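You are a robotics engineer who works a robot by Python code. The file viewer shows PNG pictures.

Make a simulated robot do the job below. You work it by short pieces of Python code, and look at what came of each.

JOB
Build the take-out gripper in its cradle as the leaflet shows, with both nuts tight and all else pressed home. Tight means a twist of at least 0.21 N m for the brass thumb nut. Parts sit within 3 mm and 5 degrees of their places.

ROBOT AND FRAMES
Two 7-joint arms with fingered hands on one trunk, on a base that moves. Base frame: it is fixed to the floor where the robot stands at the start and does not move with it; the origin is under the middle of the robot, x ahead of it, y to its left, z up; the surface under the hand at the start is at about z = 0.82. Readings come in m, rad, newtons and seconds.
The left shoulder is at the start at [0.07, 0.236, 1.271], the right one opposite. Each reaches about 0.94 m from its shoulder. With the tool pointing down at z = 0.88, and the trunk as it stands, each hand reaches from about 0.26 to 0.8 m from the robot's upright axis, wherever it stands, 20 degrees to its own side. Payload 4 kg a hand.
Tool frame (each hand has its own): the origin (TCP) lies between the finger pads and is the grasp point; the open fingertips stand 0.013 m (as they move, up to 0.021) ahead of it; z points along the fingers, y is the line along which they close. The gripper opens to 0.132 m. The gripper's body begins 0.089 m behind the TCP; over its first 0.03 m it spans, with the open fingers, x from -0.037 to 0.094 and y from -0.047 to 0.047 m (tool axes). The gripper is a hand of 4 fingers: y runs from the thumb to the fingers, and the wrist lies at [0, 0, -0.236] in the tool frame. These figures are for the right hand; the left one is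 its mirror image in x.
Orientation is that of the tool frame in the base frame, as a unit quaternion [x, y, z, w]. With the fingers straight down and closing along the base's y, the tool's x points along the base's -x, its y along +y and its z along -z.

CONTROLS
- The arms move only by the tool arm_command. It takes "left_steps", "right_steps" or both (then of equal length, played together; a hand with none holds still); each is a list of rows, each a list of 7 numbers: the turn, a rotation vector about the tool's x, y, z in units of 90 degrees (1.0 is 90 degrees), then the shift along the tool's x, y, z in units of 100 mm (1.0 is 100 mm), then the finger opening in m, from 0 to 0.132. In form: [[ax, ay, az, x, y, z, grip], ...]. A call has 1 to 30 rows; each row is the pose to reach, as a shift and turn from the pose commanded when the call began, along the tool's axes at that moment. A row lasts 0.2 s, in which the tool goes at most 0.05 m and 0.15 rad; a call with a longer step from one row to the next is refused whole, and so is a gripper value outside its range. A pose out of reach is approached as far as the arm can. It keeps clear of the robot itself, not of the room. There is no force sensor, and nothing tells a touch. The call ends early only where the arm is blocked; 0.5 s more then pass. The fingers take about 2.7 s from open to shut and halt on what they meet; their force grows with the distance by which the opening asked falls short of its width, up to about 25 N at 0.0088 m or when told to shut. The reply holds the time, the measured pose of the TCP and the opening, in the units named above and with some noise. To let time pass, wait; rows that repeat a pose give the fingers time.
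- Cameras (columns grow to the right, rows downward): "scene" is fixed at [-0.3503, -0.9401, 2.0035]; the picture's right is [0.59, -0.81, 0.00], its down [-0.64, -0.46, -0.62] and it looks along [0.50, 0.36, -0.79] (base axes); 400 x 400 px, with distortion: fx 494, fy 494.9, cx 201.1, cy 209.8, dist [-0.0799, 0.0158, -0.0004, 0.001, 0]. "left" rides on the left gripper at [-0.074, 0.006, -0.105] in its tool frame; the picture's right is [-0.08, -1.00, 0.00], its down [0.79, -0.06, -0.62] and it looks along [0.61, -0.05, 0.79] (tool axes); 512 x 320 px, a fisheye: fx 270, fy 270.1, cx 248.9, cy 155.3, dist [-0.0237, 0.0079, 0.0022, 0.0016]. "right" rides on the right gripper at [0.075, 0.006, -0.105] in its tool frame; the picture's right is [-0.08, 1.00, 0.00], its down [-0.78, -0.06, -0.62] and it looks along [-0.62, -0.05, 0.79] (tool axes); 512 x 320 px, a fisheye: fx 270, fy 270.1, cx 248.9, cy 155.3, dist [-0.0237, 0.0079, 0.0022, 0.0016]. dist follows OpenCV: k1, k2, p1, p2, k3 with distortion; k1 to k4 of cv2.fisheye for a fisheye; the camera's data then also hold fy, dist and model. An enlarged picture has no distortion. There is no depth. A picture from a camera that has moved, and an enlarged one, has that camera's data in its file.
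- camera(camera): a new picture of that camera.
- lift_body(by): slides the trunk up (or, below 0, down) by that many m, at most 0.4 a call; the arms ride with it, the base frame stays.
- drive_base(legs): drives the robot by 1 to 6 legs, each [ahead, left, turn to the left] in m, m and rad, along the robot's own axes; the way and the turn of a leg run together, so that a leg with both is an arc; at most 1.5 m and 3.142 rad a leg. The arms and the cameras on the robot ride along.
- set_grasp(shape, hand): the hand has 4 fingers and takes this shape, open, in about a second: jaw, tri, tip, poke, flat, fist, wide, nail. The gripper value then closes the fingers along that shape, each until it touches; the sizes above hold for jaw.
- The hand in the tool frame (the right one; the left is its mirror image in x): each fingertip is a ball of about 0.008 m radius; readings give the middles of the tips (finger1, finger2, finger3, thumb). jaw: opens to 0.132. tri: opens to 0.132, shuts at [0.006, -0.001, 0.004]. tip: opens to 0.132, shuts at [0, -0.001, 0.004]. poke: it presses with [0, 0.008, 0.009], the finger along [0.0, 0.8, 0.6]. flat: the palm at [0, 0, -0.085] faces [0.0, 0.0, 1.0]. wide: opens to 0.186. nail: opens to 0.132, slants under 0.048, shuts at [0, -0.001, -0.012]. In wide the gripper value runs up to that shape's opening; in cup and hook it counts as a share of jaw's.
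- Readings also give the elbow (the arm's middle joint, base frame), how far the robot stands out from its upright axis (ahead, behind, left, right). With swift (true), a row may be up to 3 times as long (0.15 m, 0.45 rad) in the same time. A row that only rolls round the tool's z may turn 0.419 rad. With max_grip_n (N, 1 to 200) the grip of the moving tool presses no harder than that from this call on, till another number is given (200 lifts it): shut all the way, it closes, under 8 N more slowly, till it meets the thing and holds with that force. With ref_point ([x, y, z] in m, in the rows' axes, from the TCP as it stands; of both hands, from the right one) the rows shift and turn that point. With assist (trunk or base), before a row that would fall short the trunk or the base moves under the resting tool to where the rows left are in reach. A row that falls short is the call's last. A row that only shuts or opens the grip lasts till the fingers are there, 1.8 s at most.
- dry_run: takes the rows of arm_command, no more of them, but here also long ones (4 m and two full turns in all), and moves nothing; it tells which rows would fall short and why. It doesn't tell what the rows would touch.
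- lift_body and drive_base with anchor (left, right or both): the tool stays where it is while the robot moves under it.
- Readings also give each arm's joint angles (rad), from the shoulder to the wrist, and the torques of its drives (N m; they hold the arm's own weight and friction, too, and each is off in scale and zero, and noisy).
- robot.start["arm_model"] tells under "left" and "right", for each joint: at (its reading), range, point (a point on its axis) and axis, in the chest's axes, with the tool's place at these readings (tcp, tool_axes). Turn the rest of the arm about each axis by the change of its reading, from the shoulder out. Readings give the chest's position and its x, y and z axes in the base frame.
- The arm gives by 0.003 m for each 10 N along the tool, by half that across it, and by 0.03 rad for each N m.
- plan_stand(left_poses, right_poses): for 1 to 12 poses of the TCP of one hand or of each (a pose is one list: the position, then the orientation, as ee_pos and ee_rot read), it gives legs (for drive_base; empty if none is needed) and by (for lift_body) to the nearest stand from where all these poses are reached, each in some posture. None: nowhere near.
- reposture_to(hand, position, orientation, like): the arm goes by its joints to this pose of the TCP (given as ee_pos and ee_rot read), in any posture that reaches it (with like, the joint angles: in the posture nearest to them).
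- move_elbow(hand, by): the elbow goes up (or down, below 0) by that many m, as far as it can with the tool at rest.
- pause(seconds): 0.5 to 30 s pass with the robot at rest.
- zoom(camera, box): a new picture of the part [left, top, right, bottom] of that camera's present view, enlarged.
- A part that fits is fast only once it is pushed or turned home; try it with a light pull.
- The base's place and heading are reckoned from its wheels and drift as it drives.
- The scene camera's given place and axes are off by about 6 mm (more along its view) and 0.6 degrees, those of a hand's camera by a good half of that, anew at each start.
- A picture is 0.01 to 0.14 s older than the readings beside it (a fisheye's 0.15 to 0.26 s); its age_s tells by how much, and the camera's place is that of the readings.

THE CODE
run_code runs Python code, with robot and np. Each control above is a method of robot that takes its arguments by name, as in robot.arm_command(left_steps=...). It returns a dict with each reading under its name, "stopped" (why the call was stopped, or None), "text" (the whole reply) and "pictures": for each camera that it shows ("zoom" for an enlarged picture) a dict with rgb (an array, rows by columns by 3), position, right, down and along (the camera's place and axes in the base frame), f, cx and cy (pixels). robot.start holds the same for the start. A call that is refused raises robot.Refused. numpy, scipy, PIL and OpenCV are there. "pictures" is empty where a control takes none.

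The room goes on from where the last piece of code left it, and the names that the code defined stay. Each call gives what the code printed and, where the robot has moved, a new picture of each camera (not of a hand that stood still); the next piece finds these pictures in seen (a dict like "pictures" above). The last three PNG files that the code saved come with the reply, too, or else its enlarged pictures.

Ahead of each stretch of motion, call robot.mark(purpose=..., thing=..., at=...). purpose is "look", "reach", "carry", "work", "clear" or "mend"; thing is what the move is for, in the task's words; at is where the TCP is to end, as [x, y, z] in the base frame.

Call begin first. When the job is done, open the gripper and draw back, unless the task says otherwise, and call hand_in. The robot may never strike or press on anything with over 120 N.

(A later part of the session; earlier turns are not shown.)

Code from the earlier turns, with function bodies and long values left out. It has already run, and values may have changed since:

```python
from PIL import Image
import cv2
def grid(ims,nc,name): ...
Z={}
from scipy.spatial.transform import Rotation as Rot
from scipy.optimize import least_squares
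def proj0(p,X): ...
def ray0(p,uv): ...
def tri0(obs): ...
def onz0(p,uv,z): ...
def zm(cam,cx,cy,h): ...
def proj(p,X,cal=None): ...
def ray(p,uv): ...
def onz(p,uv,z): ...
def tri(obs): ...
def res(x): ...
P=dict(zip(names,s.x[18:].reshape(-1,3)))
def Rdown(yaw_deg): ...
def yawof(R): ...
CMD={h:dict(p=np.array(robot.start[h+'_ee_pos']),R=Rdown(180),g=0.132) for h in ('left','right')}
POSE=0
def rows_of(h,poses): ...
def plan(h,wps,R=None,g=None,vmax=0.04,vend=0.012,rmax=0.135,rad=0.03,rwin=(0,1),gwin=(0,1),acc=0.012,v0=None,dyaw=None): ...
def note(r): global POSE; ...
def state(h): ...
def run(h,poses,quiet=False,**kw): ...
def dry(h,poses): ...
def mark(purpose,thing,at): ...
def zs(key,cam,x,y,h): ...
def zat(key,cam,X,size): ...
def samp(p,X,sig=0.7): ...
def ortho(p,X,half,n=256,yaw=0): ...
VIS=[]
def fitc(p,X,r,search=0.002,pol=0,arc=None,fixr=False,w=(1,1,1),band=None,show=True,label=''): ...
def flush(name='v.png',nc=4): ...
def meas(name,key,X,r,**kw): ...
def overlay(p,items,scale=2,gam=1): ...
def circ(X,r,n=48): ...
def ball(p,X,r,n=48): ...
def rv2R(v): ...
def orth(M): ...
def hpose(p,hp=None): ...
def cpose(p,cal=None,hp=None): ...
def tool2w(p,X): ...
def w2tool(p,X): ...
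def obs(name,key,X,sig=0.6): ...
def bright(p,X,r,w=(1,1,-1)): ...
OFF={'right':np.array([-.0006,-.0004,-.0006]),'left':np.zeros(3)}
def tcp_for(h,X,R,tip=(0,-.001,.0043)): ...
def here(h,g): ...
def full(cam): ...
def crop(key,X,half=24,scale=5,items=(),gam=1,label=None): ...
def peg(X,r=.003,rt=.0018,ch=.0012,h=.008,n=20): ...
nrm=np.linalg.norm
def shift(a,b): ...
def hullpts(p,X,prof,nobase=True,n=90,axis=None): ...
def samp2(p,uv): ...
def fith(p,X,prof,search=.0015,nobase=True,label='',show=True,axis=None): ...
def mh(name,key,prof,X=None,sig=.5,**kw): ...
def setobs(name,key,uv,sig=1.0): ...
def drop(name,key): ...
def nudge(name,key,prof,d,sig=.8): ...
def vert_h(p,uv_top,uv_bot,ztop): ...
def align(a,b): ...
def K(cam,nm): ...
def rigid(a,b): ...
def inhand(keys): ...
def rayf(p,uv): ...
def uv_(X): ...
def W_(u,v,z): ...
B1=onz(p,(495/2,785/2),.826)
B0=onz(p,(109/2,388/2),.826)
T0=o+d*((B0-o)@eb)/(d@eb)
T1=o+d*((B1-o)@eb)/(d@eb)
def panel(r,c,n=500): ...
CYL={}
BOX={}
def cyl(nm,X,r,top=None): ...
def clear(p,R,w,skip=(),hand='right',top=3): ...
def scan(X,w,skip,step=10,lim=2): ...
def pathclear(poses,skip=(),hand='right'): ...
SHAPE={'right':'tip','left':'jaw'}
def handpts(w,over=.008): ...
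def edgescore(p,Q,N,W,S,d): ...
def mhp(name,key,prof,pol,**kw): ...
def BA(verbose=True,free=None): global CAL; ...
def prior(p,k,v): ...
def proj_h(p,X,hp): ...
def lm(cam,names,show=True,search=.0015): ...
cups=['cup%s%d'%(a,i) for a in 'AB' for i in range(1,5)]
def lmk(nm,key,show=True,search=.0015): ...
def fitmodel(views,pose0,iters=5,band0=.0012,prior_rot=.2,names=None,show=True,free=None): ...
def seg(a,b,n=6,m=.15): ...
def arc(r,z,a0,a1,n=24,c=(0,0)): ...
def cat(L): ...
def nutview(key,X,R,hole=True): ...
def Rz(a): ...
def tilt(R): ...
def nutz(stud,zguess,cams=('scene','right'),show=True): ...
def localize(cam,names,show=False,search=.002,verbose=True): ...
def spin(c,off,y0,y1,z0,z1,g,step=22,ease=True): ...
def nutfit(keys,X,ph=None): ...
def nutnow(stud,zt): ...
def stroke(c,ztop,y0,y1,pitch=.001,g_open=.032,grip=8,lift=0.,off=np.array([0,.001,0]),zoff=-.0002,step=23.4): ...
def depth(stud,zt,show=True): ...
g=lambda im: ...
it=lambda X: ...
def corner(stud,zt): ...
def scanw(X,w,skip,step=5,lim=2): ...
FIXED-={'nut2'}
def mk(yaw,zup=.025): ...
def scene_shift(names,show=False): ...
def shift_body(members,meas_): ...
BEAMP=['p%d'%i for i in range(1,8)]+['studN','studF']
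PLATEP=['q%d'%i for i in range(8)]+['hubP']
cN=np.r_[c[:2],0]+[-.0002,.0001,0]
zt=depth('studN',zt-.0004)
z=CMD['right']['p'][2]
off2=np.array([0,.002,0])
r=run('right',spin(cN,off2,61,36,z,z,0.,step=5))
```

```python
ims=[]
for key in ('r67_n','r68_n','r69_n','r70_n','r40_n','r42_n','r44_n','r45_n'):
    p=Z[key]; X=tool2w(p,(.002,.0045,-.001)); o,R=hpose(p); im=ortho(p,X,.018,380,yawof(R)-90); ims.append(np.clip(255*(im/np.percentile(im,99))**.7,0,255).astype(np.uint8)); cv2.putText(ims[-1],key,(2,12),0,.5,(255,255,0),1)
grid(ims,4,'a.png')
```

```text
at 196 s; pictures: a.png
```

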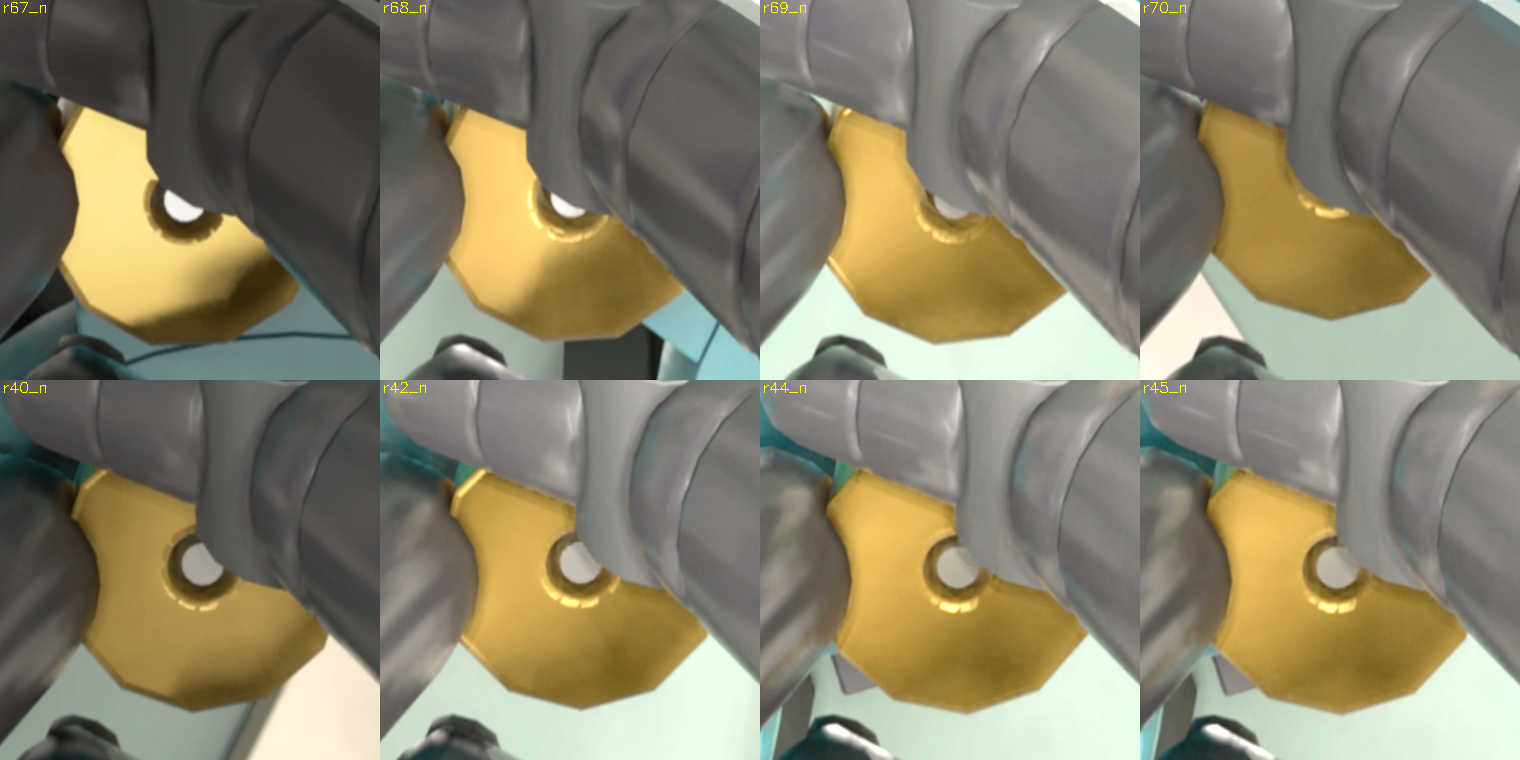

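```python
mark('mend','brass thumb nut',P['studN'])
r=run('right',here('right',.034)*2,max_grip_n=8); ztN=depth('studN',P['studN'][2]+.0003)
p0=CMD['right']['p'].copy()
pl=plan('right',[p0+[0,0,.034]],Rdown(175),rwin=(.25,1),rmax=.145,dyaw=139); 
pl=[(p0+[0,0,d],CMD['right']['R'],.034) for d in (.004,.012)]
pl+=[(np.r_[p[:2],min(p0[2]+.034,p0[2]+.012+.0015*(i+1))],R,g) for i,(p,R,g) in enumerate(spin(cN,np.array([0,.001,0]),36,200,0,0,.034,step=14))]
pathclear(pl[2:],('studN',)); r=run('right',pl); print(CMD['right']['p']-p0)
r=robot.set_grasp(shape='tip',hand='right'); note(r); SHAPE['right']='tip'; CMD['right']['g']=.132; state('right')
CYL['nutN']=(0,-84.5,14,904.4); CYL.pop('studN'); CYL.pop('studF')
scan(W_(0,-84.5,899.5),.034,('nutN','tab'),10); flush('a.png',2)
```

```text
t=197.8 right pos [ 0.1836 -0.4571  0.9035] meas-cmd mm [-1.1 -2.  -0.5] rot err deg [-0.07  0.22  0.25] yaw 36.3 w 0.0363
   q [-0.031, 1.918, -1.059, 2.33, -0.476, -0.335, 2.864] tau [3.68, 16.52, 3.65, 3.04, 0.0, -0.21, 0.13]
nut top over stud top 0.32 mm corner 4.8 lean [ 0.7 -1.8]
path clearance [(('q6', 9.4), 0), (('q6', 12.3), 1), (('q5', 14.3), 3)] of 13
t=201.3 right pos [ 0.1848 -0.4573  0.9373] meas-cmd mm [-1.4  0.4  1.8] rot err deg [0.21 0.15 0.39] yaw -159.6 w 0.035
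   q [-0.215, 2.086, -0.942, 2.391, -0.344, -0.271, 0.052] tau [4.75, 16.1, 2.89, 2.39, -0.12, -0.1, 0.17]
[ 0.0015 -0.0026  0.0315]
t=202.2 right pos [ 0.1851 -0.4578  0.9375] meas-cmd mm [-1.1 -0.1  2. ] rot err deg [0.34 0.06 0.04] yaw -160.0 w 0.1322
   q [-0.213, 2.086, -0.942, 2.391, -0.346, -0.269, 0.056] tau [4.6, 15.62, 2.75, 2.59, -0.05, -0.13, 0.12]
0 [('disc', 10.6), ('post1', 12.0)]; 10 [('disc', 2.9), ('q4', 4.6)]; 130 [('disc', 3.6), ('q7', 8.5)]; 140 [('post1', 12.0), ('disc', 12.6)]; 150 [('post1', 12.0), ('disc', 19.1)]; 160 [('post1', 12.2), ('disc', 22.0)]; 170 [('post1', 12.8), ('disc', 18.1)]; 180 [('post1', 12.8), ('disc', 14.3)]; 190 [('disc', 10.7), ('post1', 12.8)]; 200 [('disc', 7.5), ('post1', 12.8)]; 210 [('disc', 5.2), ('q5', 10.3)]; 220 [('disc', 3.7), ('q5', 8.1)]; 230 [('disc', 2.9), ('q5', 7.8)]; 240 [('disc', 2.7), ('q5', 9.4)]; 250 [('disc', 2.7), ('q6', 10.5)]; 260 [('disc', 2.8), ('q6', 7.9)]; 270 [('disc', 3.0), ('q6', 7.1)]; 280 [('disc', 3.9), ('q6', 8.2)]; 290 [('disc', 5.5), ('q6', 11.0)]; 300 [('disc', 8.1), ('post1', 12.8)]; 310 [('disc', 11.3), ('post1', 12.8)]; 320 [('post1', 12.8), ('disc', 15.0)]; 330 [('post1', 12.8), ('disc', 18.8)]; 340 [('post1', 12.1), ('disc', 22.4)]; 350 [('post1', 12.0), ('post3', 15.7)];
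at 202 s; pictures: scene, right, a.png
```

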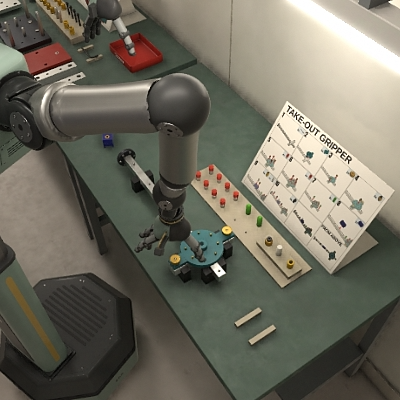

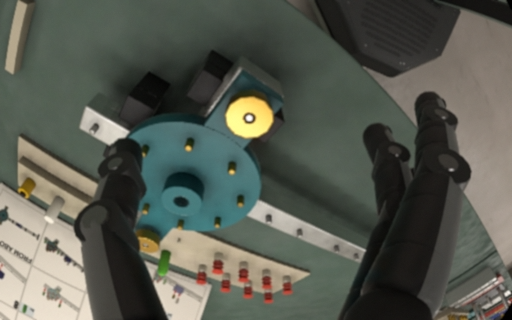

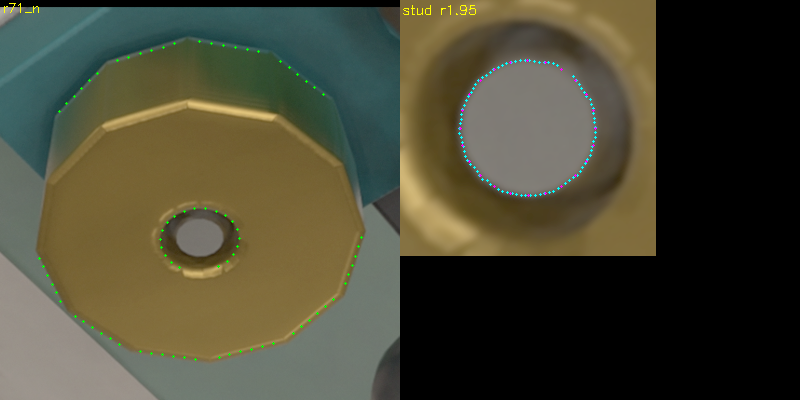

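```python
b=scene_shift(['q2','q3','q4','q5']); shift_body(PLATEP,b); a=scene_shift(['p1','p2','p7']); shift_body(BEAMP,a)
o,Rt=localize('right',['q0','q5','q6','q7','p4','p5','p6','p7','cupA4','cupA2'])
key=K('right','n'); zat(key,'right',P['studN'],.022); S,_=fitc(Z[key],P['studN'],.00195,pol=-1,w=(0,0,1),search=.003,fixr=True); print((S-P['studN'])*1000); corner('studN',.9044)
OFF['right']=o-CMD['right']['p']; R=CMD['right']['R']
tg=tcp_for('right',np.r_[S[:2],.8997],R,tip=(0,-.0008,.004)); print(tg-CMD['right']['p'])
p0=CMD['right']['p'].copy(); gs=np.linspace(.132,.036,11)[1:]; zs_=[0,0,0,0,.001,.003,.006,.010,.015,.020]
pl=[(np.r_[tg[:2],p0[2]-d],R,g) for g,d in zip(gs,zs_)]+[(tg+[0,0,d],R,.036) for d in (.010,.005,.002,0)]; pathclear(pl,('nutN',))
r=run('right',pl+[(tg,R,0.)]*4,max_grip_n=25); print(r['right_fingertips']); corner('studN',.9044); flush('a.png',3)
```

```text
q2 du,dv mm [-0.12  0.07] | q3 du,dv mm [-0.08  0.01] | q4 du,dv mm [0.25 0.09] | q5 du,dv mm [-0.1 -0.2] | 
body moved [ 0.03 -0.04 -1.43]
p1 du,dv mm [-0.01 -0.01] | p2 du,dv mm [-0.05  0.01] | p7 du,dv mm [ 0.1  -0.01] | 
body moved [-0.    0.01  0.01]
('right', 73) true-cmd [ 0.2 -0.9  1.3] mrad [4.2 0.6 2.8] res mm {'q0': np.float64(0.11), 'q5': np.float64(0.08), 'q6': np.float64(0.08), 'q7': np.float64(0.05), 'p7': np.float64(0.02), 'cupA4': np.float64(0.07), 'cupA2': np.float64(0.02)}
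[0.0218 0.2814 0.    ]
   corner 5.9 nut in tool [ 0.5  0.7 33.2]
[-0.0008  0.0015 -0.0331]
path clearance [(('tab', 0.9), 13), (('tab', 2.8), 12), (('tab', 5.7), 11)] of 14
t=208.4 right pos [ 0.1848 -0.4581  0.9026] meas-cmd mm [-0.6 -1.9  0.2] rot err deg [0.23 0.04 0.04] yaw -160.0 w 0.022
   q [-0.253, 1.965, -0.918, 2.325, -0.368, -0.325, 0.023] tau [4.26, 15.38, 3.07, 3.82, -0.02, 0.25, 0.13]
[[0.0238, 0.0847, 0.0012], [-0.0002, 0.0187, 0.0045], [-0.0225, 0.0888, -0.0012], [0.0004, -0.0199, 0.0031]]
   corner 5.8 nut in tool [-0.1 -0.6 -0.9]
at 208 s; pictures: scene, right, a.png
```

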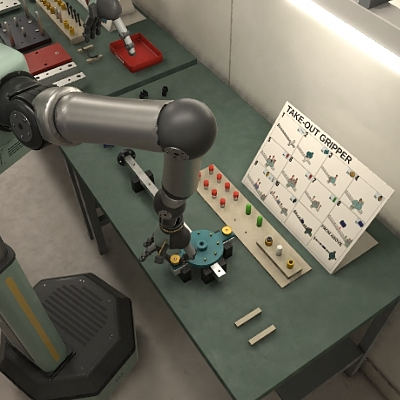

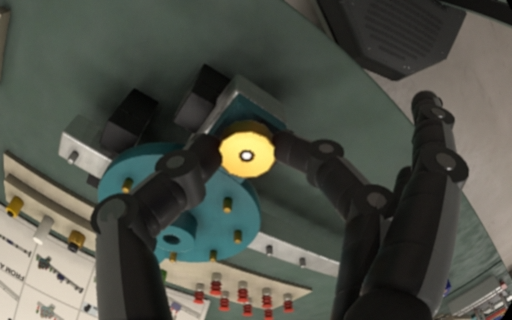

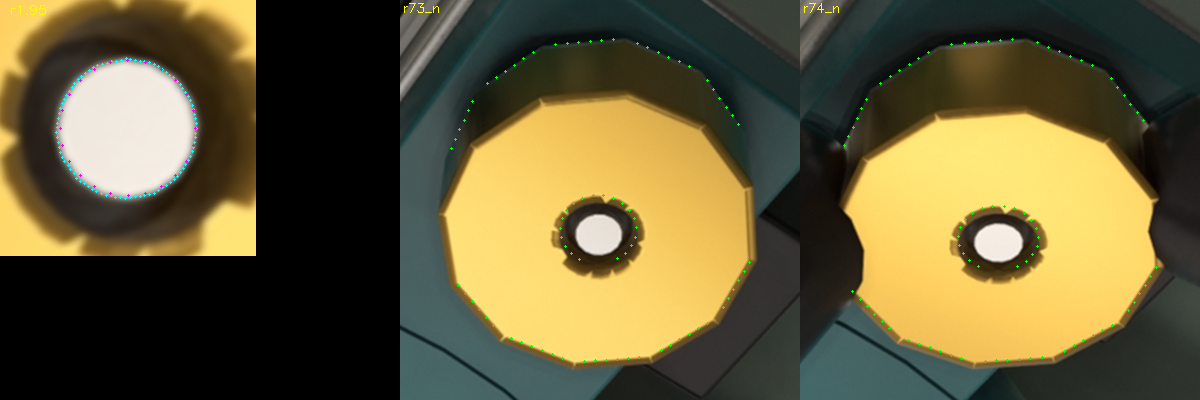

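```python
off=np.array([0,-.0008,0]); c=CMD['right']['p']+CMD['right']['R']@off; z=CMD['right']['p'][2]
mark('work','brass thumb nut',CMD['right']['p'])
r=run('right',spin(c,off,200,178,z,z,0.,step=5.5)); print(r['right_fingertips']); corner('studN',.9044); flush('a.png',3)
```

```text
t=209.8 right pos [ 0.1861 -0.4569  0.9031] meas-cmd mm [ 0.4 -0.7  0.7] rot err deg [0.23 0.11 0.74] yaw 178.7 w 0.0216
   q [-0.22, 1.951, -0.934, 2.32, -0.394, -0.323, 0.393] tau [4.16, 15.59, 3.98, 3.06, 0.32, -0.02, 0.48]
[[0.0229, 0.0788, 0.0041], [-0.0002, 0.0187, 0.0045], [-0.0228, 0.0788, 0.003], [0.0004, -0.0199, 0.0031]]
   corner 1.0 nut in tool [ 0.4 -0.3 -1.1]
at 210 s; pictures: scene, right, a.png
```

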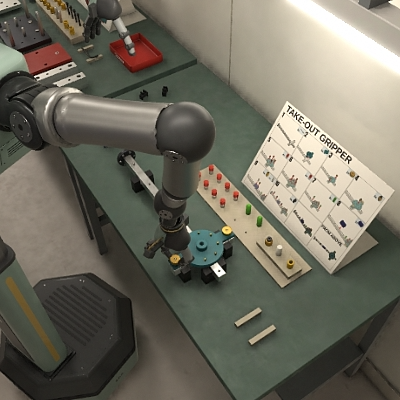

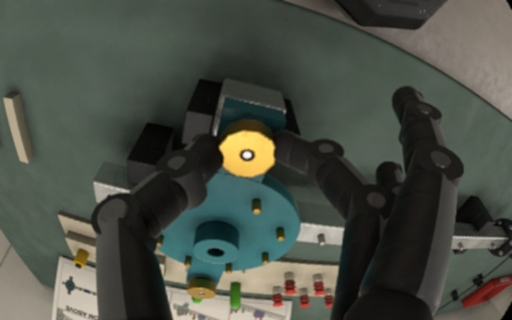

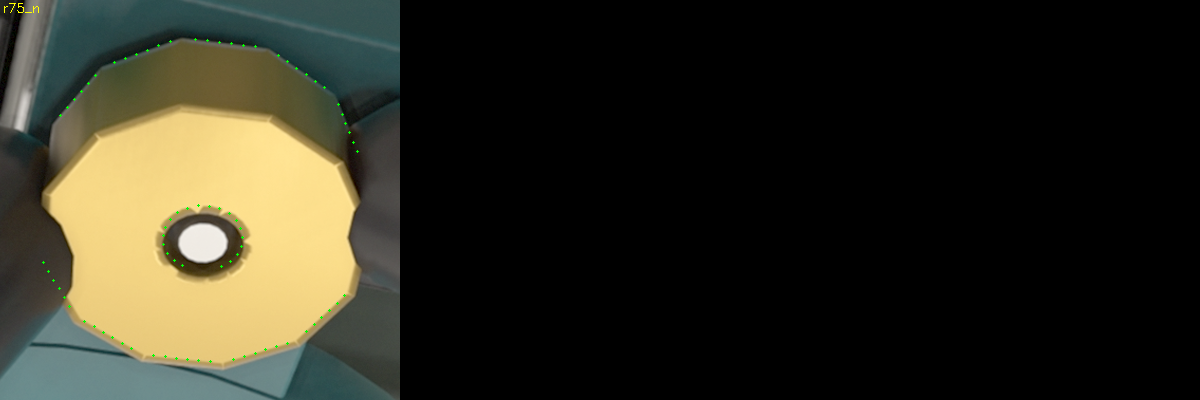

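```python
def prof_ov(key,X,prof,size=330):
    p=Z[key]; pts=np.concatenate([circ(X+[0,0,dz],r,36) for r,dz in prof]); uv=proj(p,pts); c=(uv.min(0)+uv.max(0))/2; k=size/2/(np.ptp(uv,axis=0).max()*.62)
    im=cv2.warpAffine(p['rgb'],np.array([[k,0,size/2-k*c[0]],[0,k,size/2-k*c[1]]]),(size,size),flags=cv2.INTER_CUBIC)
    if im.mean()<90: im=np.clip(255*(im/255.)**.6,0,255).astype(np.uint8)
    cols=[(0,255,0),(0,255,255),(255,0,255),(255,255,255),(0,120,255),(255,128,0),(0,255,0),(0,255,255)]
    for i,q in enumerate(uv): cv2.circle(im,tuple(int(round(a)) for a in size/2+k*(q-c)),1,cols[i//36%8],-1)
    cv2.putText(im,key,(2,12),0,.42,(255,255,0),1); return im
ims=[]
for nm,prof in [('fit',[(.0069,0),(.0069,-.008),(.0108,-.010),(.0108,-.0245)]),('cupA3',[(.00833,0),(.00833,-.008),(.00833,-.015),(.0068,-.018),(.0068,-.0295)]),('g2',[(.0035,0),(.0074,-.006),(.0074,-.0395)]),('white',[(.0072,0),(.008,-.001),(.008,-.0355)])]:
    zat('tl_'+nm,'left',P[nm]-[0,0,.012],.03); zat('ts_'+nm,'scene',P[nm]-[0,0,.012],.03); zat('tr_'+nm,'right',P[nm]-[0,0,.012],.03)
    ks=['ts_'+nm,'tl_'+nm,{'fit':'r48_fit','cupA3':'r15_cupA3','g2':'r48_g2','white':'r48_white'}[nm]]
    if nm=='fit': localize('left',['p1','p2','p3','cupA1','cupB1','cupB3','g1','white'])
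    ims+=[prof_ov(k,P[nm],prof) for k in ks]
grid(ims,3,'a.png')
ims=[cv2.resize(panel(0,3,900)[:250,550:],(525,375)),cv2.resize(panel(1,3,900)[:250,550:],(525,375))]
def strip(a0,a1,b0,b1,n=420):
    a=np.linspace(a0,a1,n)[None,:,None]; b=np.linspace(b0,b1,n)[:,None,None]
    X=(1-b)*((1-a)*B0+a*B1)+b*((1-a)*T0+a*T1); zat('tmp','scene',X.mean((0,1)),.04); q=Z['tmp']; q['sm']=q['rgb'].astype(np.float32); return samp(q,X).astype(np.uint8)
grid([strip(.89,.99,.91,.77),strip(.11,.27,.36,.14),strip(.41,.51,.36,.22)],3,'b.png')
print({k:uv_(P[k]) for k in ('fit','white','yel','g1','cupA3')})
```

```text
('left', 75) true-cmd [ 0.3 -0.6 -0.6] mrad [3.  3.8 0.2] res mm {'p1': np.float64(0.1), 'p2': np.float64(0.04), 'p3': np.float64(0.14), 'cupA1': np.float64(0.06), 'cupB1': np.float64(0.04), 'cupB3': np.float64(0.07), 'g1': np.float64(0.31), 'white': np.float64(0.18)}
{'fit': array([-69.8, 184.5, 867.4]), 'white': array([-114.5,  184.6,  879. ]), 'yel': array([-164.5,  184.6,  868.7]), 'g1': array([ 59.7, 209. , 868.8]), 'cupA3': array([169.1, 159. , 859.4])}
at 210 s; pictures: a.png, b.png
```

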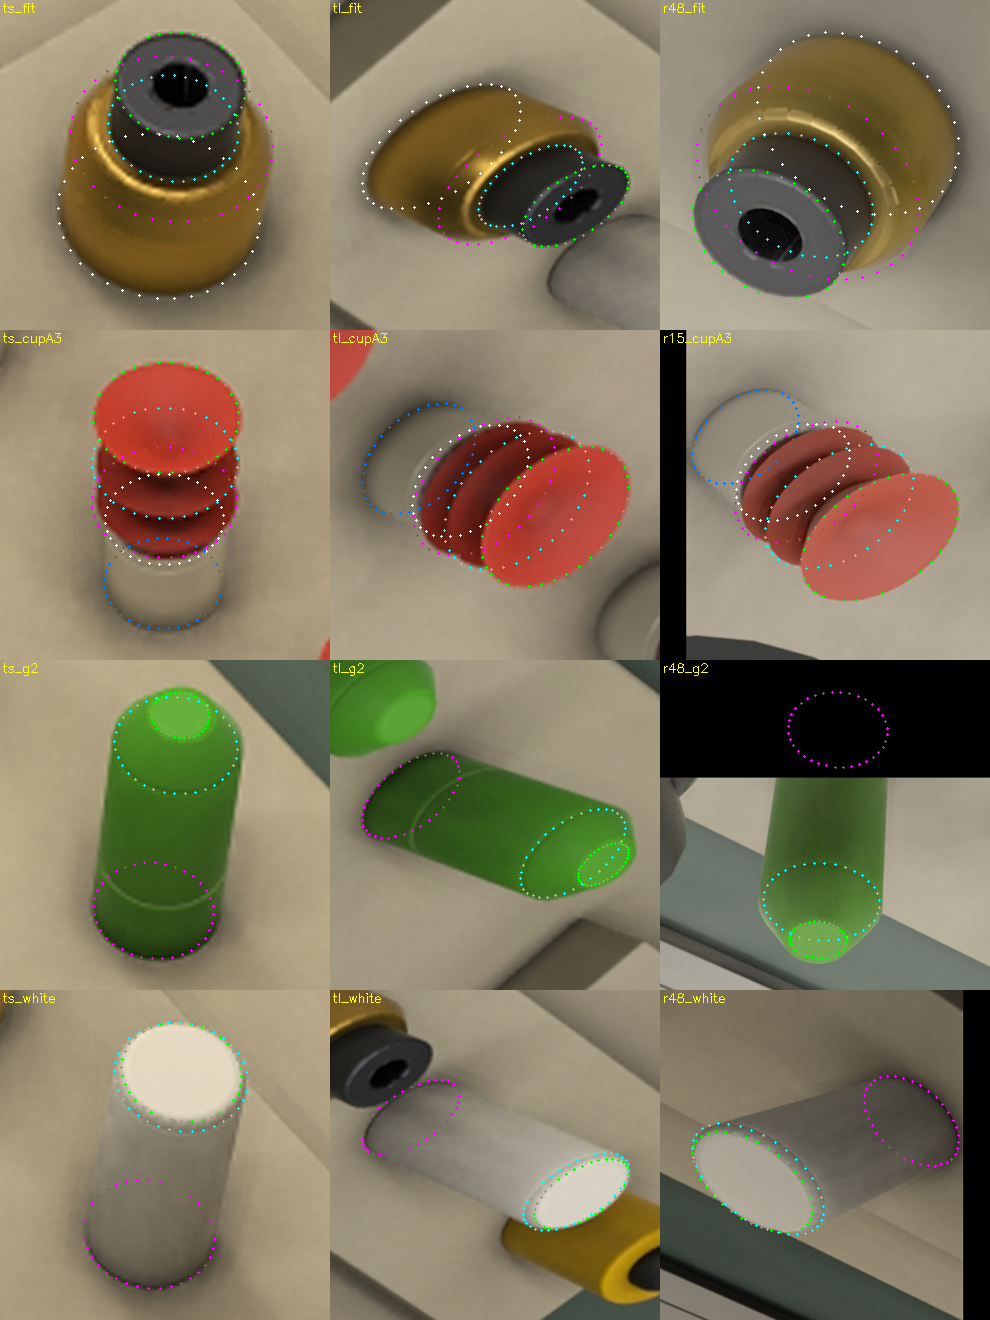

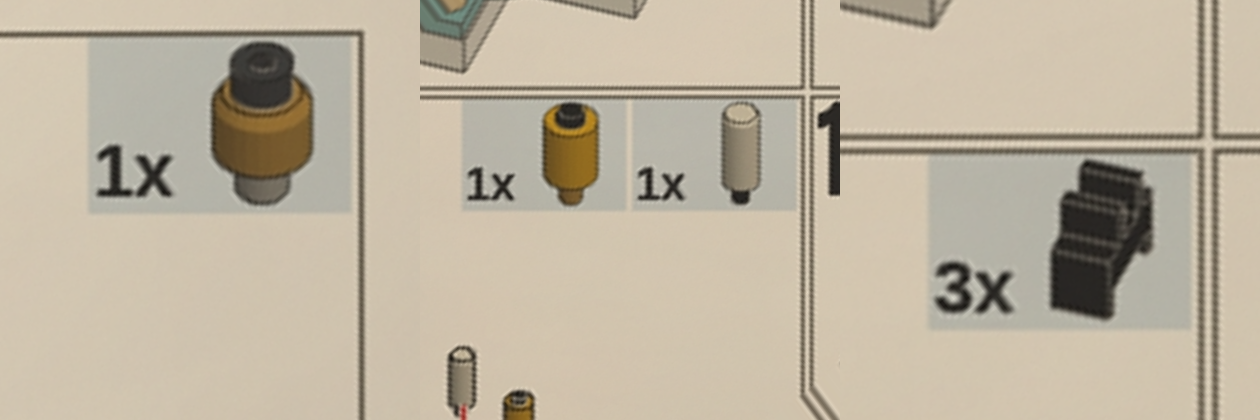

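```python
BOX['rack']=(-190,-45,158,208,843)
cyl('fit',P['fit'],7); CYL['fitb']=(CYL['fit'][0],CYL['fit'][1],10.7,857); cyl('yel',P['yel'],10)
for k in cups: cyl(k,P[k],8.4)
def scan(X,w,skip,step=10,lim=2):
    o=[]
    for yaw in range(0,360,step):
        R=Rdown(yaw); c=clear(np.array(X)-R@np.array([0,-.001,.0043]),R,w,skip,top=1)
        if c[0][1]>lim: o.append(f'{yaw}:{c[0][1]:.0f}')
    print(' '.join(o))
print('fit pick'); scan(P['fit']-[0,0,.0155],.029,('fit','fitb','rack'))
sav=dict(CYL)
CYL['fitP']=(0.7,1.1,7,930); CYL['fitPb']=(.7,1.1,10.7,919.5)
for dz in (.005,.008):
  for i in (1,3,5,7): print('first',i,dz,end='  '); scan(P['q%d'%i]+[0,0,.0195-dz],.021,('q%d'%i,),10,1)
for i in (1,3,5,7): cyl('c%d'%i,P['q%d'%i],8.4,918.6)
for dz in (.004,.006):
  for i in (0,2,4,6): print('second',i,dz,end='  '); scan(P['q%d'%i]+[0,0,.0195-dz],.021,('q%d'%i,),5,-1)
CYL.clear(); CYL.update(sav)
for k in cups: print(k,end='  '); scan(P[k]-[0,0,.007],.026,(k,),10,3)
```

```text
fit pick
10:5 20:12 30:6 190:3 260:14 270:14 280:14 290:14 300:10 310:3
first 1 0.005  0:14 10:12 20:10 30:8 40:7 50:7 60:7 70:2 110:2 120:6 130:10 140:13 150:12 160:12 170:13 180:14 190:12 200:10 210:8 220:8 230:7 240:6 300:5 310:7 320:10 330:12 340:12 350:12
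first 3 0.005  20:2 30:6 40:10 50:12 60:12 70:4 80:1 90:1 100:4 110:1 120:1 130:2 140:7 150:6 210:5 220:7 230:10 240:9 250:10 260:12 270:13 280:11 290:11 300:11 310:12 320:11 330:7 340:3
first 5 0.005  0:12 10:12 20:11 30:11 40:10 50:7 60:6 120:4 130:7 140:10 150:10 160:10 170:10 180:12 190:12 200:12 210:10 220:9 230:9 240:7 250:3 300:5 310:9 320:12 330:11 340:10 350:11
first 7 0.005  30:4 40:7 50:11 60:8 70:10 80:11 90:12 100:13 110:12 120:12 130:13 140:10 150:6 160:2 200:1 210:5 220:9 230:12 240:11 250:3 260:1 270:1 280:5 290:1 300:1 310:3 320:7 330:6
first 1 0.008  0:12 10:10 20:8 30:6 40:5 50:5 60:6 120:5 130:9 140:11 150:10 160:10 170:11 180:12 190:10 200:8 210:7 220:6 230:4 240:4 300:3 310:4 320:8 330:10 340:10 350:10
first 3 0.008  30:5 40:9 50:11 60:10 70:2 100:2 140:4 150:5 210:3 220:4 230:7 240:6 250:8 260:10 270:10 280:9 290:8 300:8 310:9 320:10 330:6 340:2
first 5 0.008  0:10 10:10 20:9 30:9 40:8 50:4 60:5 120:3 130:4 140:8 150:8 160:8 170:8 180:10 190:10 200:10 210:8 220:7 230:6 240:6 250:1 300:4 310:8 320:10 330:9 340:8 350:9
first 7 0.008  30:3 40:4 50:8 60:5 70:7 80:9 90:10 100:11 110:10 120:10 130:11 140:9 150:6 210:4 220:8 230:10 240:9 280:3 320:4 330:4
second 0 0.004  95:-0 100:1 105:3 110:5 115:3 120:1 125:-1 150:0 155:2 160:4 165:4 170:3 175:1 180:-1 290:1 295:0 340:2
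second 2 0.004  5:-0 10:2 15:3 20:5 25:3 30:1 35:-0 55:-1 60:0 65:2 70:4 75:4 80:3 85:1 90:-1 200:1 205:1 245:-1 250:2
second 4 0.004  0:-1 110:1 115:1 160:2 275:-0 280:1 285:3 290:5 295:3 300:2 305:-0 325:-1 330:0 335:2 340:4 345:4 350:3 355:1
second 6 0.004  20:1 25:0 70:1 185:-0 190:2 195:3 200:5 205:3 210:1 215:-1 240:-0 245:1 250:3 255:4 260:3 265:1 270:-1
second 0 0.006  100:1 105:2 110:4 115:2 120:0 150:-1 155:1 160:3 165:4 170:2 175:0 290:1 295:0 340:2
second 2 0.006  10:1 15:3 20:4 25:2 30:0 60:-0 65:1 70:3 75:4 80:2 85:0 200:1 205:0 245:-1 250:2
second 4 0.006  110:1 115:1 160:1 280:1 285:3 290:4 295:3 300:1 305:-1 330:-1 335:1 340:3 345:4 350:2 355:0
second 6 0.006  20:1 25:0 70:1 185:-1 190:1 195:3 200:4 205:2 210:0 245:1 250:2 255:4 260:2 265:0
cupA1  90:5 100:10 110:14 120:11 130:7 140:3 180:4 190:7 200:12 210:14 220:11 230:7 240:5 250:4 260:5 270:8 280:11 290:14 300:11 310:4
cupA2  110:6 190:6 200:12 210:14 220:11 230:7 240:5 250:4 260:5 270:8 280:11 290:14 300:11 310:4
cupA3  30:5 190:6 200:12 210:14 220:11 230:7 240:5 250:4 260:5 270:8 280:11 290:14 300:11 310:6
cupA4  50:4 190:6 200:12 210:14 220:11 230:7 240:5 250:4 260:5 270:8 280:4 290:6 300:8 320:3
cupB1  10:5 20:10 30:10 40:5 50:7 60:5 70:4 80:5 90:8 100:11 110:14 120:11 130:7 140:3 180:4 190:7 200:12 210:14 220:9 230:4
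cupB2  10:4 70:4 80:5 90:8 100:11 110:14 120:11 130:6 210:5
cupB3  10:4 100:4 110:14 120:11 130:4 290:6
cupB4  10:4 130:4 270:5 280:10 290:10 300:11
at 210 s; pictures: none, as the robot has not moved
```

```python
TIP=np.array([0,-.0008,.004]); YAW=[178.]
def reach(nm,X,yaw,w,zsafe,off=None,skip=(),rw=(.12,.8),go=True,rad=.035,up=None):
    """flowing path from here to the pinch round X"""
    h='right'; R=Rdown(yaw); p0=CMD[h]['p'].copy()
    if off is not None: OFF[h]=np.array(off,float)
    tg=tcp_for(h,X,R,tip=TIP)
    pl=plan(h,[np.r_[p0[:2],up or zsafe],np.r_[tg[:2],zsafe],tg],R,w,rwin=rw,gwin=(.1,.6),rmax=.145,rad=rad,vend=.005,v0=.008,vmax=.04,acc=.009,dyaw=yaw-YAW[0])
    pathclear([(p+OFF[h],R_,g) for p,R_,g in pl[1:]],skip)
    if not go: dry(h,pl); return pl
    mark('reach',nm,tg); r=run(h,pl); YAW[0]=yaw; return r
def release(nm,w,n=1):
    mark('clear',nm,CMD['right']['p']); r=run('right',here('right',w)*n); print(r['right_fingertips']); return r
release('brass thumb nut',.034)
corner('studN',.9044); VIS.clear()
GF=P['fit']-[0,0,.015]
r=reach('brass fitting',GF,275,.031,.945,off=(.0003,-.0005,.0003),skip=('fit','fitb'))
zs(K('right','v'),'right',250,140,130); Image.fromarray(Z[K('right','v')]['rgb']).save('a.png')
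```

```text
t=211.3 right pos [ 0.1859 -0.4567  0.9036] meas-cmd mm [ 0.2 -0.5  1.2] rot err deg [0.12 0.11 0.4 ] yaw 178.4 w 0.0347
   q [-0.218, 1.953, -0.935, 2.323, -0.391, -0.325, 0.401] tau [4.18, 15.9, 3.25, 3.12, 0.02, -0.15, 0.12]
[[0.0232, 0.0984, -0.0073], [0.0005, 0.0252, 0.0054], [-0.0229, 0.1013, -0.0113], [-0.0004, -0.0272, 0.0037]]
   corner 2.3 nut in tool [-0.  -0.4 -0.4]
path clearance [(('rack', 0.6), 17), (('rack', 8.0), 16), (('nutN', 15.0), 0)] of 18
t=217.5 right pos [ 0.4101 -0.6208  0.8579] meas-cmd mm [-0.6 -2.4  1.8] rot err deg [ 0.32  0.01 -0.22] yaw -85.2 w 0.0315
   q [0.576, 1.281, -0.911, 1.208, -1.192, -0.113, -1.841] tau [10.18, 17.64, 7.99, 2.05, 0.04, -0.28, 0.18]
at 217 s; pictures: scene, right, a.png
```

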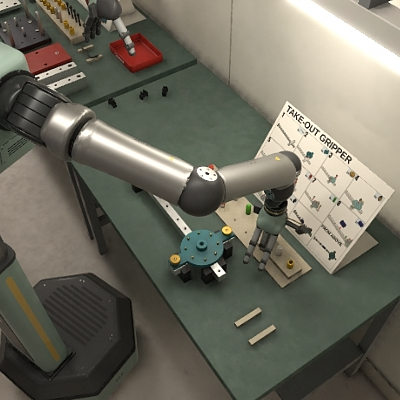

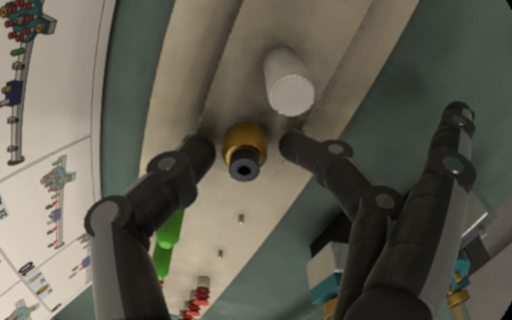

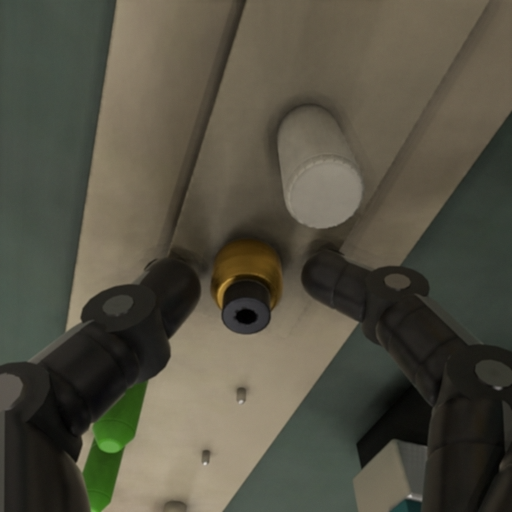

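```python
o,Rt=localize('right',['fit','white','g2','cupA4'],show=True,search=.003); flush()
p=Z[K('right','fit')]; print('fit top in tool',w2tool(p,P['fit'])*1000, 'grip point',w2tool(p,GF)*1000)
```

```text
('right', 77) true-cmd [-0.5 -1.3  0. ] mrad [ 7.7  1.6 -2.4] res mm {'fit': np.float64(0.12), 'white': np.float64(0.06), 'g2': np.float64(0.42), 'cupA4': np.float64(0.18)}
fit top in tool [ -0.8506  -1.6978 -11.2617] grip point [-0.7341 -1.7115  3.7379]
at 217 s; pictures: v.png
```

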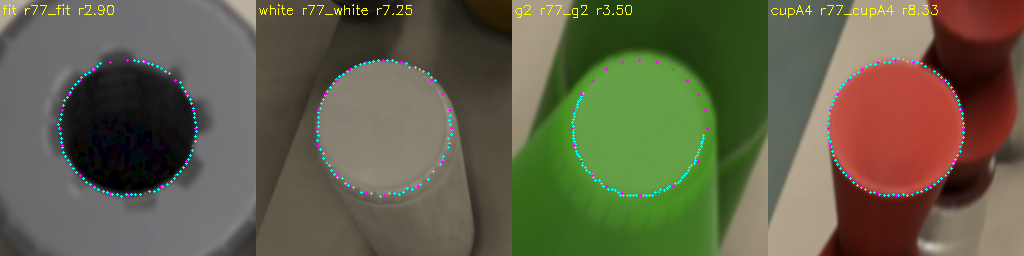

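```python
def pinch(p,X,force=25,n=3):
    """centre on X (seen in picture p) and shut"""
    o,Rt=hpose(p); R=CMD['right']['R']; OFF['right']=o-CMD['right']['p']; d=(X-tool2w(p,TIP)); d[2]=np.clip(d[2],-.002,.002)
    tg=CMD['right']['p']+d; rows=[(tg,R,CMD['right']['g'])] if nrm(d)>.0006 else []
    if not rows: tg=CMD['right']['p'].copy(); d=d*0
    r=run('right',rows+[(tg,R,0.)]*n,max_grip_n=force); print('shift',np.round(d*1000,1),r['right_fingertips']); return d
def carry(nm,Xg,yaw,zsafe,off,rw=(.15,.85),rad=.035,skip=(),lift=.014,go=True,sink=0):
    """Xg: where the pinch point is to hover"""
    h='right'; R=Rdown(yaw); p0=CMD[h]['p'].copy(); OFF[h]=np.array(off,float); tg=tcp_for(h,Xg,R,tip=TIP)
    pl=plan(h,[np.r_[p0[:2],zsafe],np.r_[tg[:2],zsafe],tg],R,rwin=rw,rmax=.145,rad=rad,vend=.004,v0=.003,vmax=.04,acc=.008,dyaw=yaw-YAW[0])
    pathclear([(p+OFF[h],R_,.018) for p,R_,g in pl[1:]],skip)
    if not go: dry(h,pl); return pl
    mark('carry',nm,tg-[0,0,sink]); r=run(h,pl,quiet=True); YAW[0]=yaw
    r=robot.pause(seconds=0.5); note(r); state(h); print(r['right_fingertips']); return r
d=pinch(p,GF)
zat('r_fit_grasp','right',GF,.025)
CYL.pop('fit'); CYL.pop('fitb'); FIXED-={'fit'}
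r=carry('brass fitting',P['hubP']+[0,0,.004+.010+.0095],275,.965,(0,-.001,.001),sink=.014)
X=tool2w(full('right'),TIP)
ims=[zat(K('right','h'),'right',X+[0,0,-.004],.028),cv2.resize(zat(K('scene','h'),'scene',X,.04),(512,512)),zat(K('left','h'),'left',X,.04),Z['r_fit_grasp']['rgb']]; grid(ims,2,'a.png')
```

```text
t=219.4 right pos [ 0.4109 -0.6183  0.8564] meas-cmd mm [-0.6 -0.7  0. ] rot err deg [ 0.32  0.01 -0.22] yaw -85.2 w 0.0184
   q [0.578, 1.279, -0.911, 1.21, -1.192, -0.117, -1.838] tau [10.84, 17.22, 8.04, 1.58, -0.05, -0.19, 0.13]
shift [0.8 0.8 0.3] [[0.0234, 0.0872, -0.0009], [0.0005, 0.0161, 0.0046], [-0.0227, 0.0869, -0.0008], [-0.0008, -0.0161, 0.003]]
path clearance [(('hub', 14.7), 11), (('rack', 19.9), 0), (('hub', 21.0), 10)] of 12
t=222.8 right pos [ 0.2648 -0.4869  0.9317] meas-cmd mm [-0.2 -0.2 -0.3] rot err deg [ 0.32  0.01 -0.22] yaw -85.2 w 0.0184
   q [0.49, 1.794, -1.143, 2.182, -0.922, -0.176, -1.276] tau [4.96, 15.58, 7.11, 2.0, -0.09, -0.17, 0.12]
[[0.0232, 0.0784, 0.0044], [0.0005, 0.0161, 0.0046], [-0.0221, 0.0782, 0.0034], [-0.0008, -0.0161, 0.003]]
at 223 s; pictures: scene, right, a.png
```

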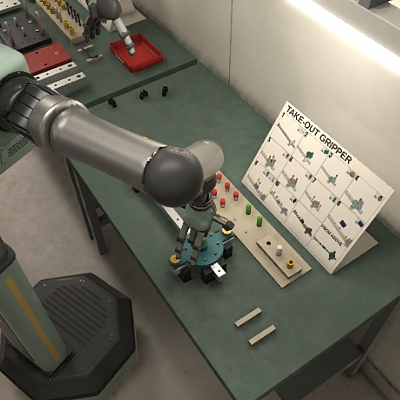

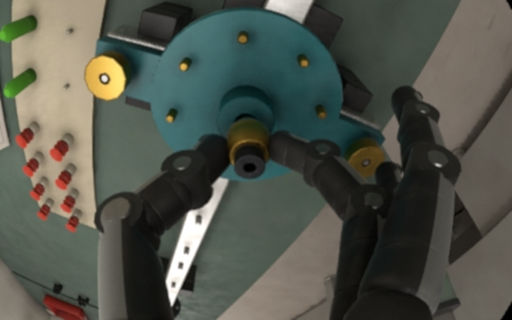

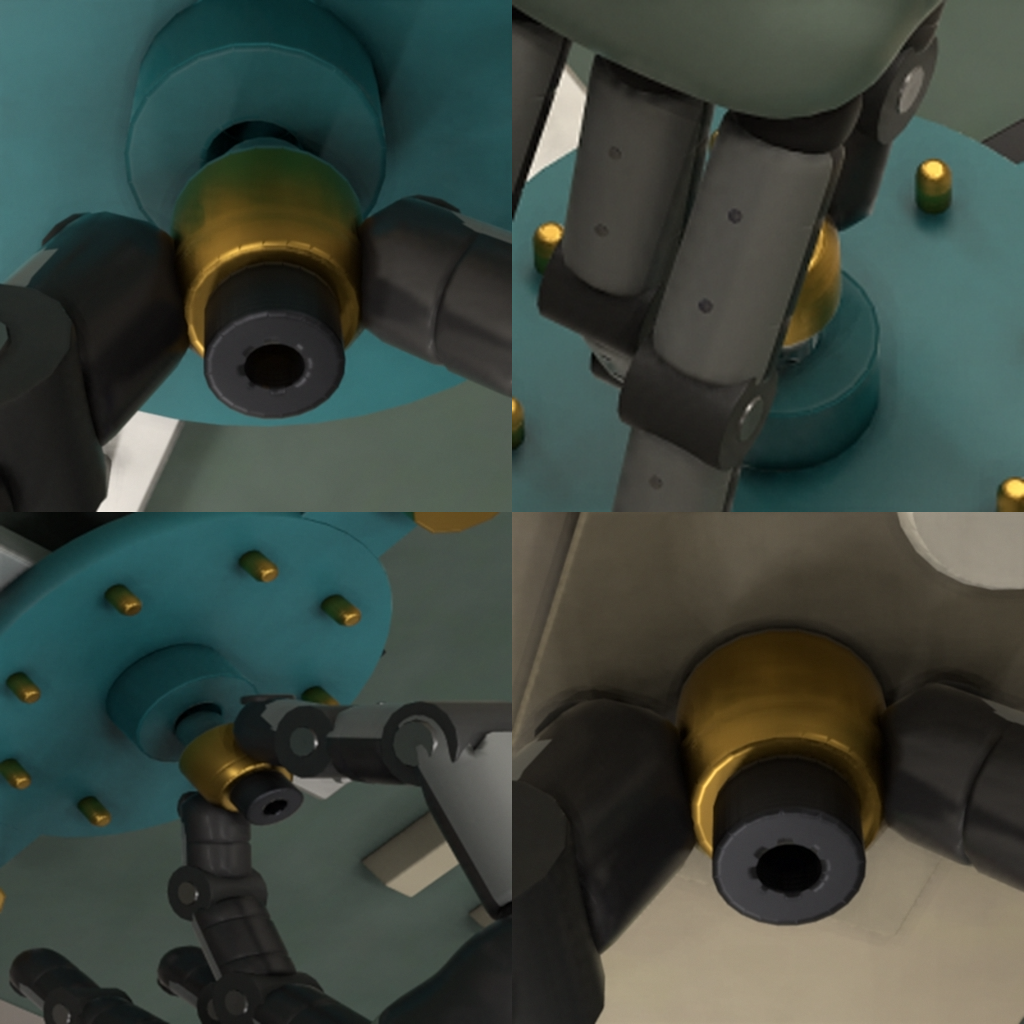

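```python
def finger_caps(p=None):
    """capsules of the right hand's fingers, base frame"""
    k=('right',POSE); f=next((q for q in Z.values() if (q['cam'],q['pose'])==k),None) if p is None else p
    tips=f['tips']; caps=[]
    a=tips[1]; caps+=[(a,a+[0,.016,-.018],.0078),(a+[0,.016,-.018],a+[0,.026,-.049],.011),(a+[0,.026,-.049],np.array([0,.03,-.09]),.012)]
    a=tips[3]; caps+=[(a,a+[0,-.011,-.019],.0095),(a+[0,-.011,-.019],a+[0,-.031,-.046],.012),(a+[0,-.031,-.046],np.array([0,-.03,-.09]),.013)]
    for a in (tips[0],tips[2]):
        b=np.array([a[0],.058+(a[1]-.078)*.3,-.055]); caps+=[(a,b,.0115),(b,np.array([a[0],.035,-.09]),.012)]
    caps+=[(np.array([0,0,-.125]),np.array([0,0,-.26]),.046)]
    return [(tool2w(f,a),tool2w(f,b),r) for a,b,r in caps]
def hidden(p,X,caps,m=.0006):
    o=cpose(p)[0]; d=X-o; L=nrm(d,axis=1); d=d/L[:,None]; out=np.zeros(len(X),bool)
    for a,b,r in caps:
        for s in np.linspace(0,1,10):
            c=a+(b-a)*s; t=np.clip((c-o)@d.T,0,L+.001); out|=nrm(o+d*t[:,None]-c,axis=1)<r+m
    return out
MODEL={'fit':dict(full=[(.0029,0)],far=[(.0069,-.0003)],side=[(.0069,-.001,-.005),(.0106,-.0135,-.022)],near=[(.0104,-.0242)],h=.0345),
 'cup':dict(full=[(.00833,0)],far=[],side=[(.0068,-.021,-.028)],near=[(.0068,-.0293)],h=.0295),
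 'g':dict(full=[(.0036,0)],far=[],side=[(.0075,-.007,-.038)],near=[(.0074,-.0393)],h=.0395),
 'white':dict(full=[(.0072,0)],far=[],side=[(.008,-.003,-.034)],near=[(.008,-.0355)],h=.0355)}
def revview(key,kind,X,R,caps=None):
    m=MODEL[kind]; p=Z[key]; d=R.T@(cpose(p)[0]-X); a0=np.degrees(np.arctan2(d[1],d[0])); L=[]
    for r,z in m['full']: L.append(arc(r,z,0,350,30))
    for r,z in m['far']: L.append(arc(r,z,a0+95,a0+265,18))
    for r,z in m['near']: L.append(arc(r,z,a0-80,a0+80,24))
    for r,z0,z1 in m['side']:
        t=np.degrees(np.arccos(r/np.hypot(d[0],d[1])))
        for a in np.radians([a0-t,a0+t]): L.append(seg((r*np.cos(a),r*np.sin(a),z0),(r*np.cos(a),r*np.sin(a),z1),max(4,int((z0-z1)/.001)),0))
    M,Tn=cat(L); Wp=X+M@R.T; uv=proj(p,Wp); ok=(uv>3).all(1)&(uv<p['rgb'].shape[0]-4).all(1)
    if caps: ok&=~hidden(p,Wp,caps)
    return key,M[ok],Tn[ok]
def revfit(keys,kind,X,R=np.eye(3),caps=None,show=True,zfix=None):
    for b,sh in ((.0016,False),(.0006,show)):
        vs=[revview(k,kind,X,R,caps) for k in keys]; vs=[v for v in vs if len(v[1])>7]
        X,R=fitmodel(vs,(X,R),band0=b,show=sh,iters=4,zfix=zfix)
    return X,R
def fitmodel(views,pose0,iters=5,band0=.0012,prior_rot=.2,show=True,zfix=None):
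    X,R=pose0; X=np.array(X,float); R0=R.copy()
    for it in range(iters):
        D=[]
        for key,M,Tn in views:
            p=Z[key]; Wp=X+M@R.T; uv=proj(p,Wp); t=proj(p,Wp+1e-4*Tn@R.T)-uv; t/=nrm(t,axis=1)[:,None]; n=np.stack([t[:,1],-t[:,0]],1)
            ppm=p['f']/nrm(X-p['position']); b=max(band0*ppm*(.6**it),2.); s=np.linspace(-b,b,41); Q=uv[:,None]+n[:,None]*s[None,:,None]; d=max(.8,.00008*ppm)
            G=nrm(samp2(p,Q+n[:,None]*d)-samp2(p,Q-n[:,None]*d),axis=-1)*np.exp(-.5*(s/b)**2); j=G.argmax(1); ok=(j>0)&(j<40)&(G.max(1)>.15*np.median(G.max(1)))
            D.append((p,M[ok],Q[np.arange(len(M)),j][ok],n[ok],max(.5,.00008*ppm)))
        def f(v):
            Rn=rv2R(v[:3])@R; r=[((proj(p,X+v[3:]+M@Rn.T)-E)*n).sum(1)/sg for p,M,E,n,sg in D]
            return np.r_[np.concatenate(r),Rot.from_matrix(Rn@R0.T).as_rotvec()/prior_rot,v[3:]/.004,np.full(25,0 if zfix is None else (X[2]+v[5]-zfix)/.0002)]
        s=least_squares(f,np.zeros(6),x_scale=[.01]*3+[1e-4]*3,loss='cauchy'); R=rv2R(s.x[:3])@R; X=X+s.x[3:]
    if show:
        for (p,M,E,n,sg),(key,M_,_) in zip(D,views):
            uv=proj(p,X+M_@R.T); c=(uv.min(0)+uv.max(0))/2; k=200/(np.ptp(uv,axis=0).max()*.66)
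            im=cv2.warpAffine(p['rgb'],np.array([[k,0,200-k*c[0]],[0,k,200-k*c[1]]]),(400,400),flags=cv2.INTER_CUBIC)
            if im.mean()<90: im=np.clip(255*(im/255.)**(.6 if im.mean()>45 else .45),0,255).astype(np.uint8)
            for q in uv: cv2.circle(im,tuple(int(round(a)) for a in 200+k*(q-c)),1,(0,255,0),-1)
            cv2.putText(im,key,(2,12),0,.42,(255,255,0),1); VIS.append(im)
    return X,R
for ks in (['ts_fit','tl_fit','r48_fit'],['r48_fit']):
    X,R=revfit(ks,'fit',P['fit'],show=False,zfix=P['fit'][2] if len(ks)==1 else None); print('on the rack',(X-P['fit'])*1000,tilt(R))
o,Rt=localize('right',['q2','q3','q4','q5','q1','p4','p5','g1','g2','cupA4','cupB4']); localize('left',['p1','p2','p3','p4','q0','q1','q2','q7','q6','cupA1','cupB3'])
caps=finger_caps(); X0=tool2w(Z[K('right','h')],(0,-.0005,-.011))
X,R=revfit([K('right','h'),K('left','h'),K('scene','h')],'fit',X0,caps=caps); print('top',w2tool(Z[K('right','h')],X)*1000,'lean',tilt(R),'tip-bore',(X-R[:,2]*.0345-P['hubP'])*1000)
X1,R1=revfit([K('right','h')],'fit',X0,caps=caps,zfix=X0[2],show=False); print('top',w2tool(Z[K('right','h')],X1)*1000,'lean',tilt(R1),'tip-bore',(X1-R1[:,2]*.0345-P['hubP'])*1000)
zat(K('right','hub'),'right',P['hubP'],.025); print((fitc(Z[K('right','hub')],P['hubP'],.0156,arc=(75,285),search=.001)[0]-P['hubP'])*1000)
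flush('a.png',4)
```

```text
on the rack [ 0.046   0.009  -0.0883] [0.4 0.3]
on the rack [-0.1109  0.101   0.0347] [ 1. -0.]
('right', 80) true-cmd [-0.7 -0.1 -0.3] mrad [ 4.7 -0.2 -3.1] res mm {'q2': np.float64(0.19), 'q3': np.float64(0.15), 'q4': np.float64(0.18), 'q5': np.float64(0.04), 'q1': np.float64(0.11), 'p4': np.float64(0.1), 'p5': np.float64(0.15), 'g1': np.float64(0.21), 'g2': np.float64(0.16), 'cupA4': np.float64(0.19), 'cupB4': np.float64(0.13)}
('left', 80) true-cmd [ 0.1 -0.7 -0.4] mrad [ 3.4  3.  -0.1] res mm {'p1': np.float64(0.06), 'p2': np.float64(0.07), 'p3': np.float64(0.17), 'p4': np.float64(0.15), 'q0': np.float64(0.1), 'q1': np.float64(0.08), 'q2': np.float64(0.07), 'q7': np.float64(0.12), 'q6': np.float64(0.12), 'cupA1': np.float64(0.11), 'cupB3': np.float64(0.07)}
top [  0.548    0.8853 -11.0819] lean [-2.  -0.1] tip-bore [-1.0795  0.2765  2.7845]
top [  0.4727   0.8978 -11.0281] lean [-1.7  1. ] tip-bore [-1.3226 -0.3446  2.7293]
[-0.3821 -0.0165  0.    ]
at 223 s; pictures: a.png
```

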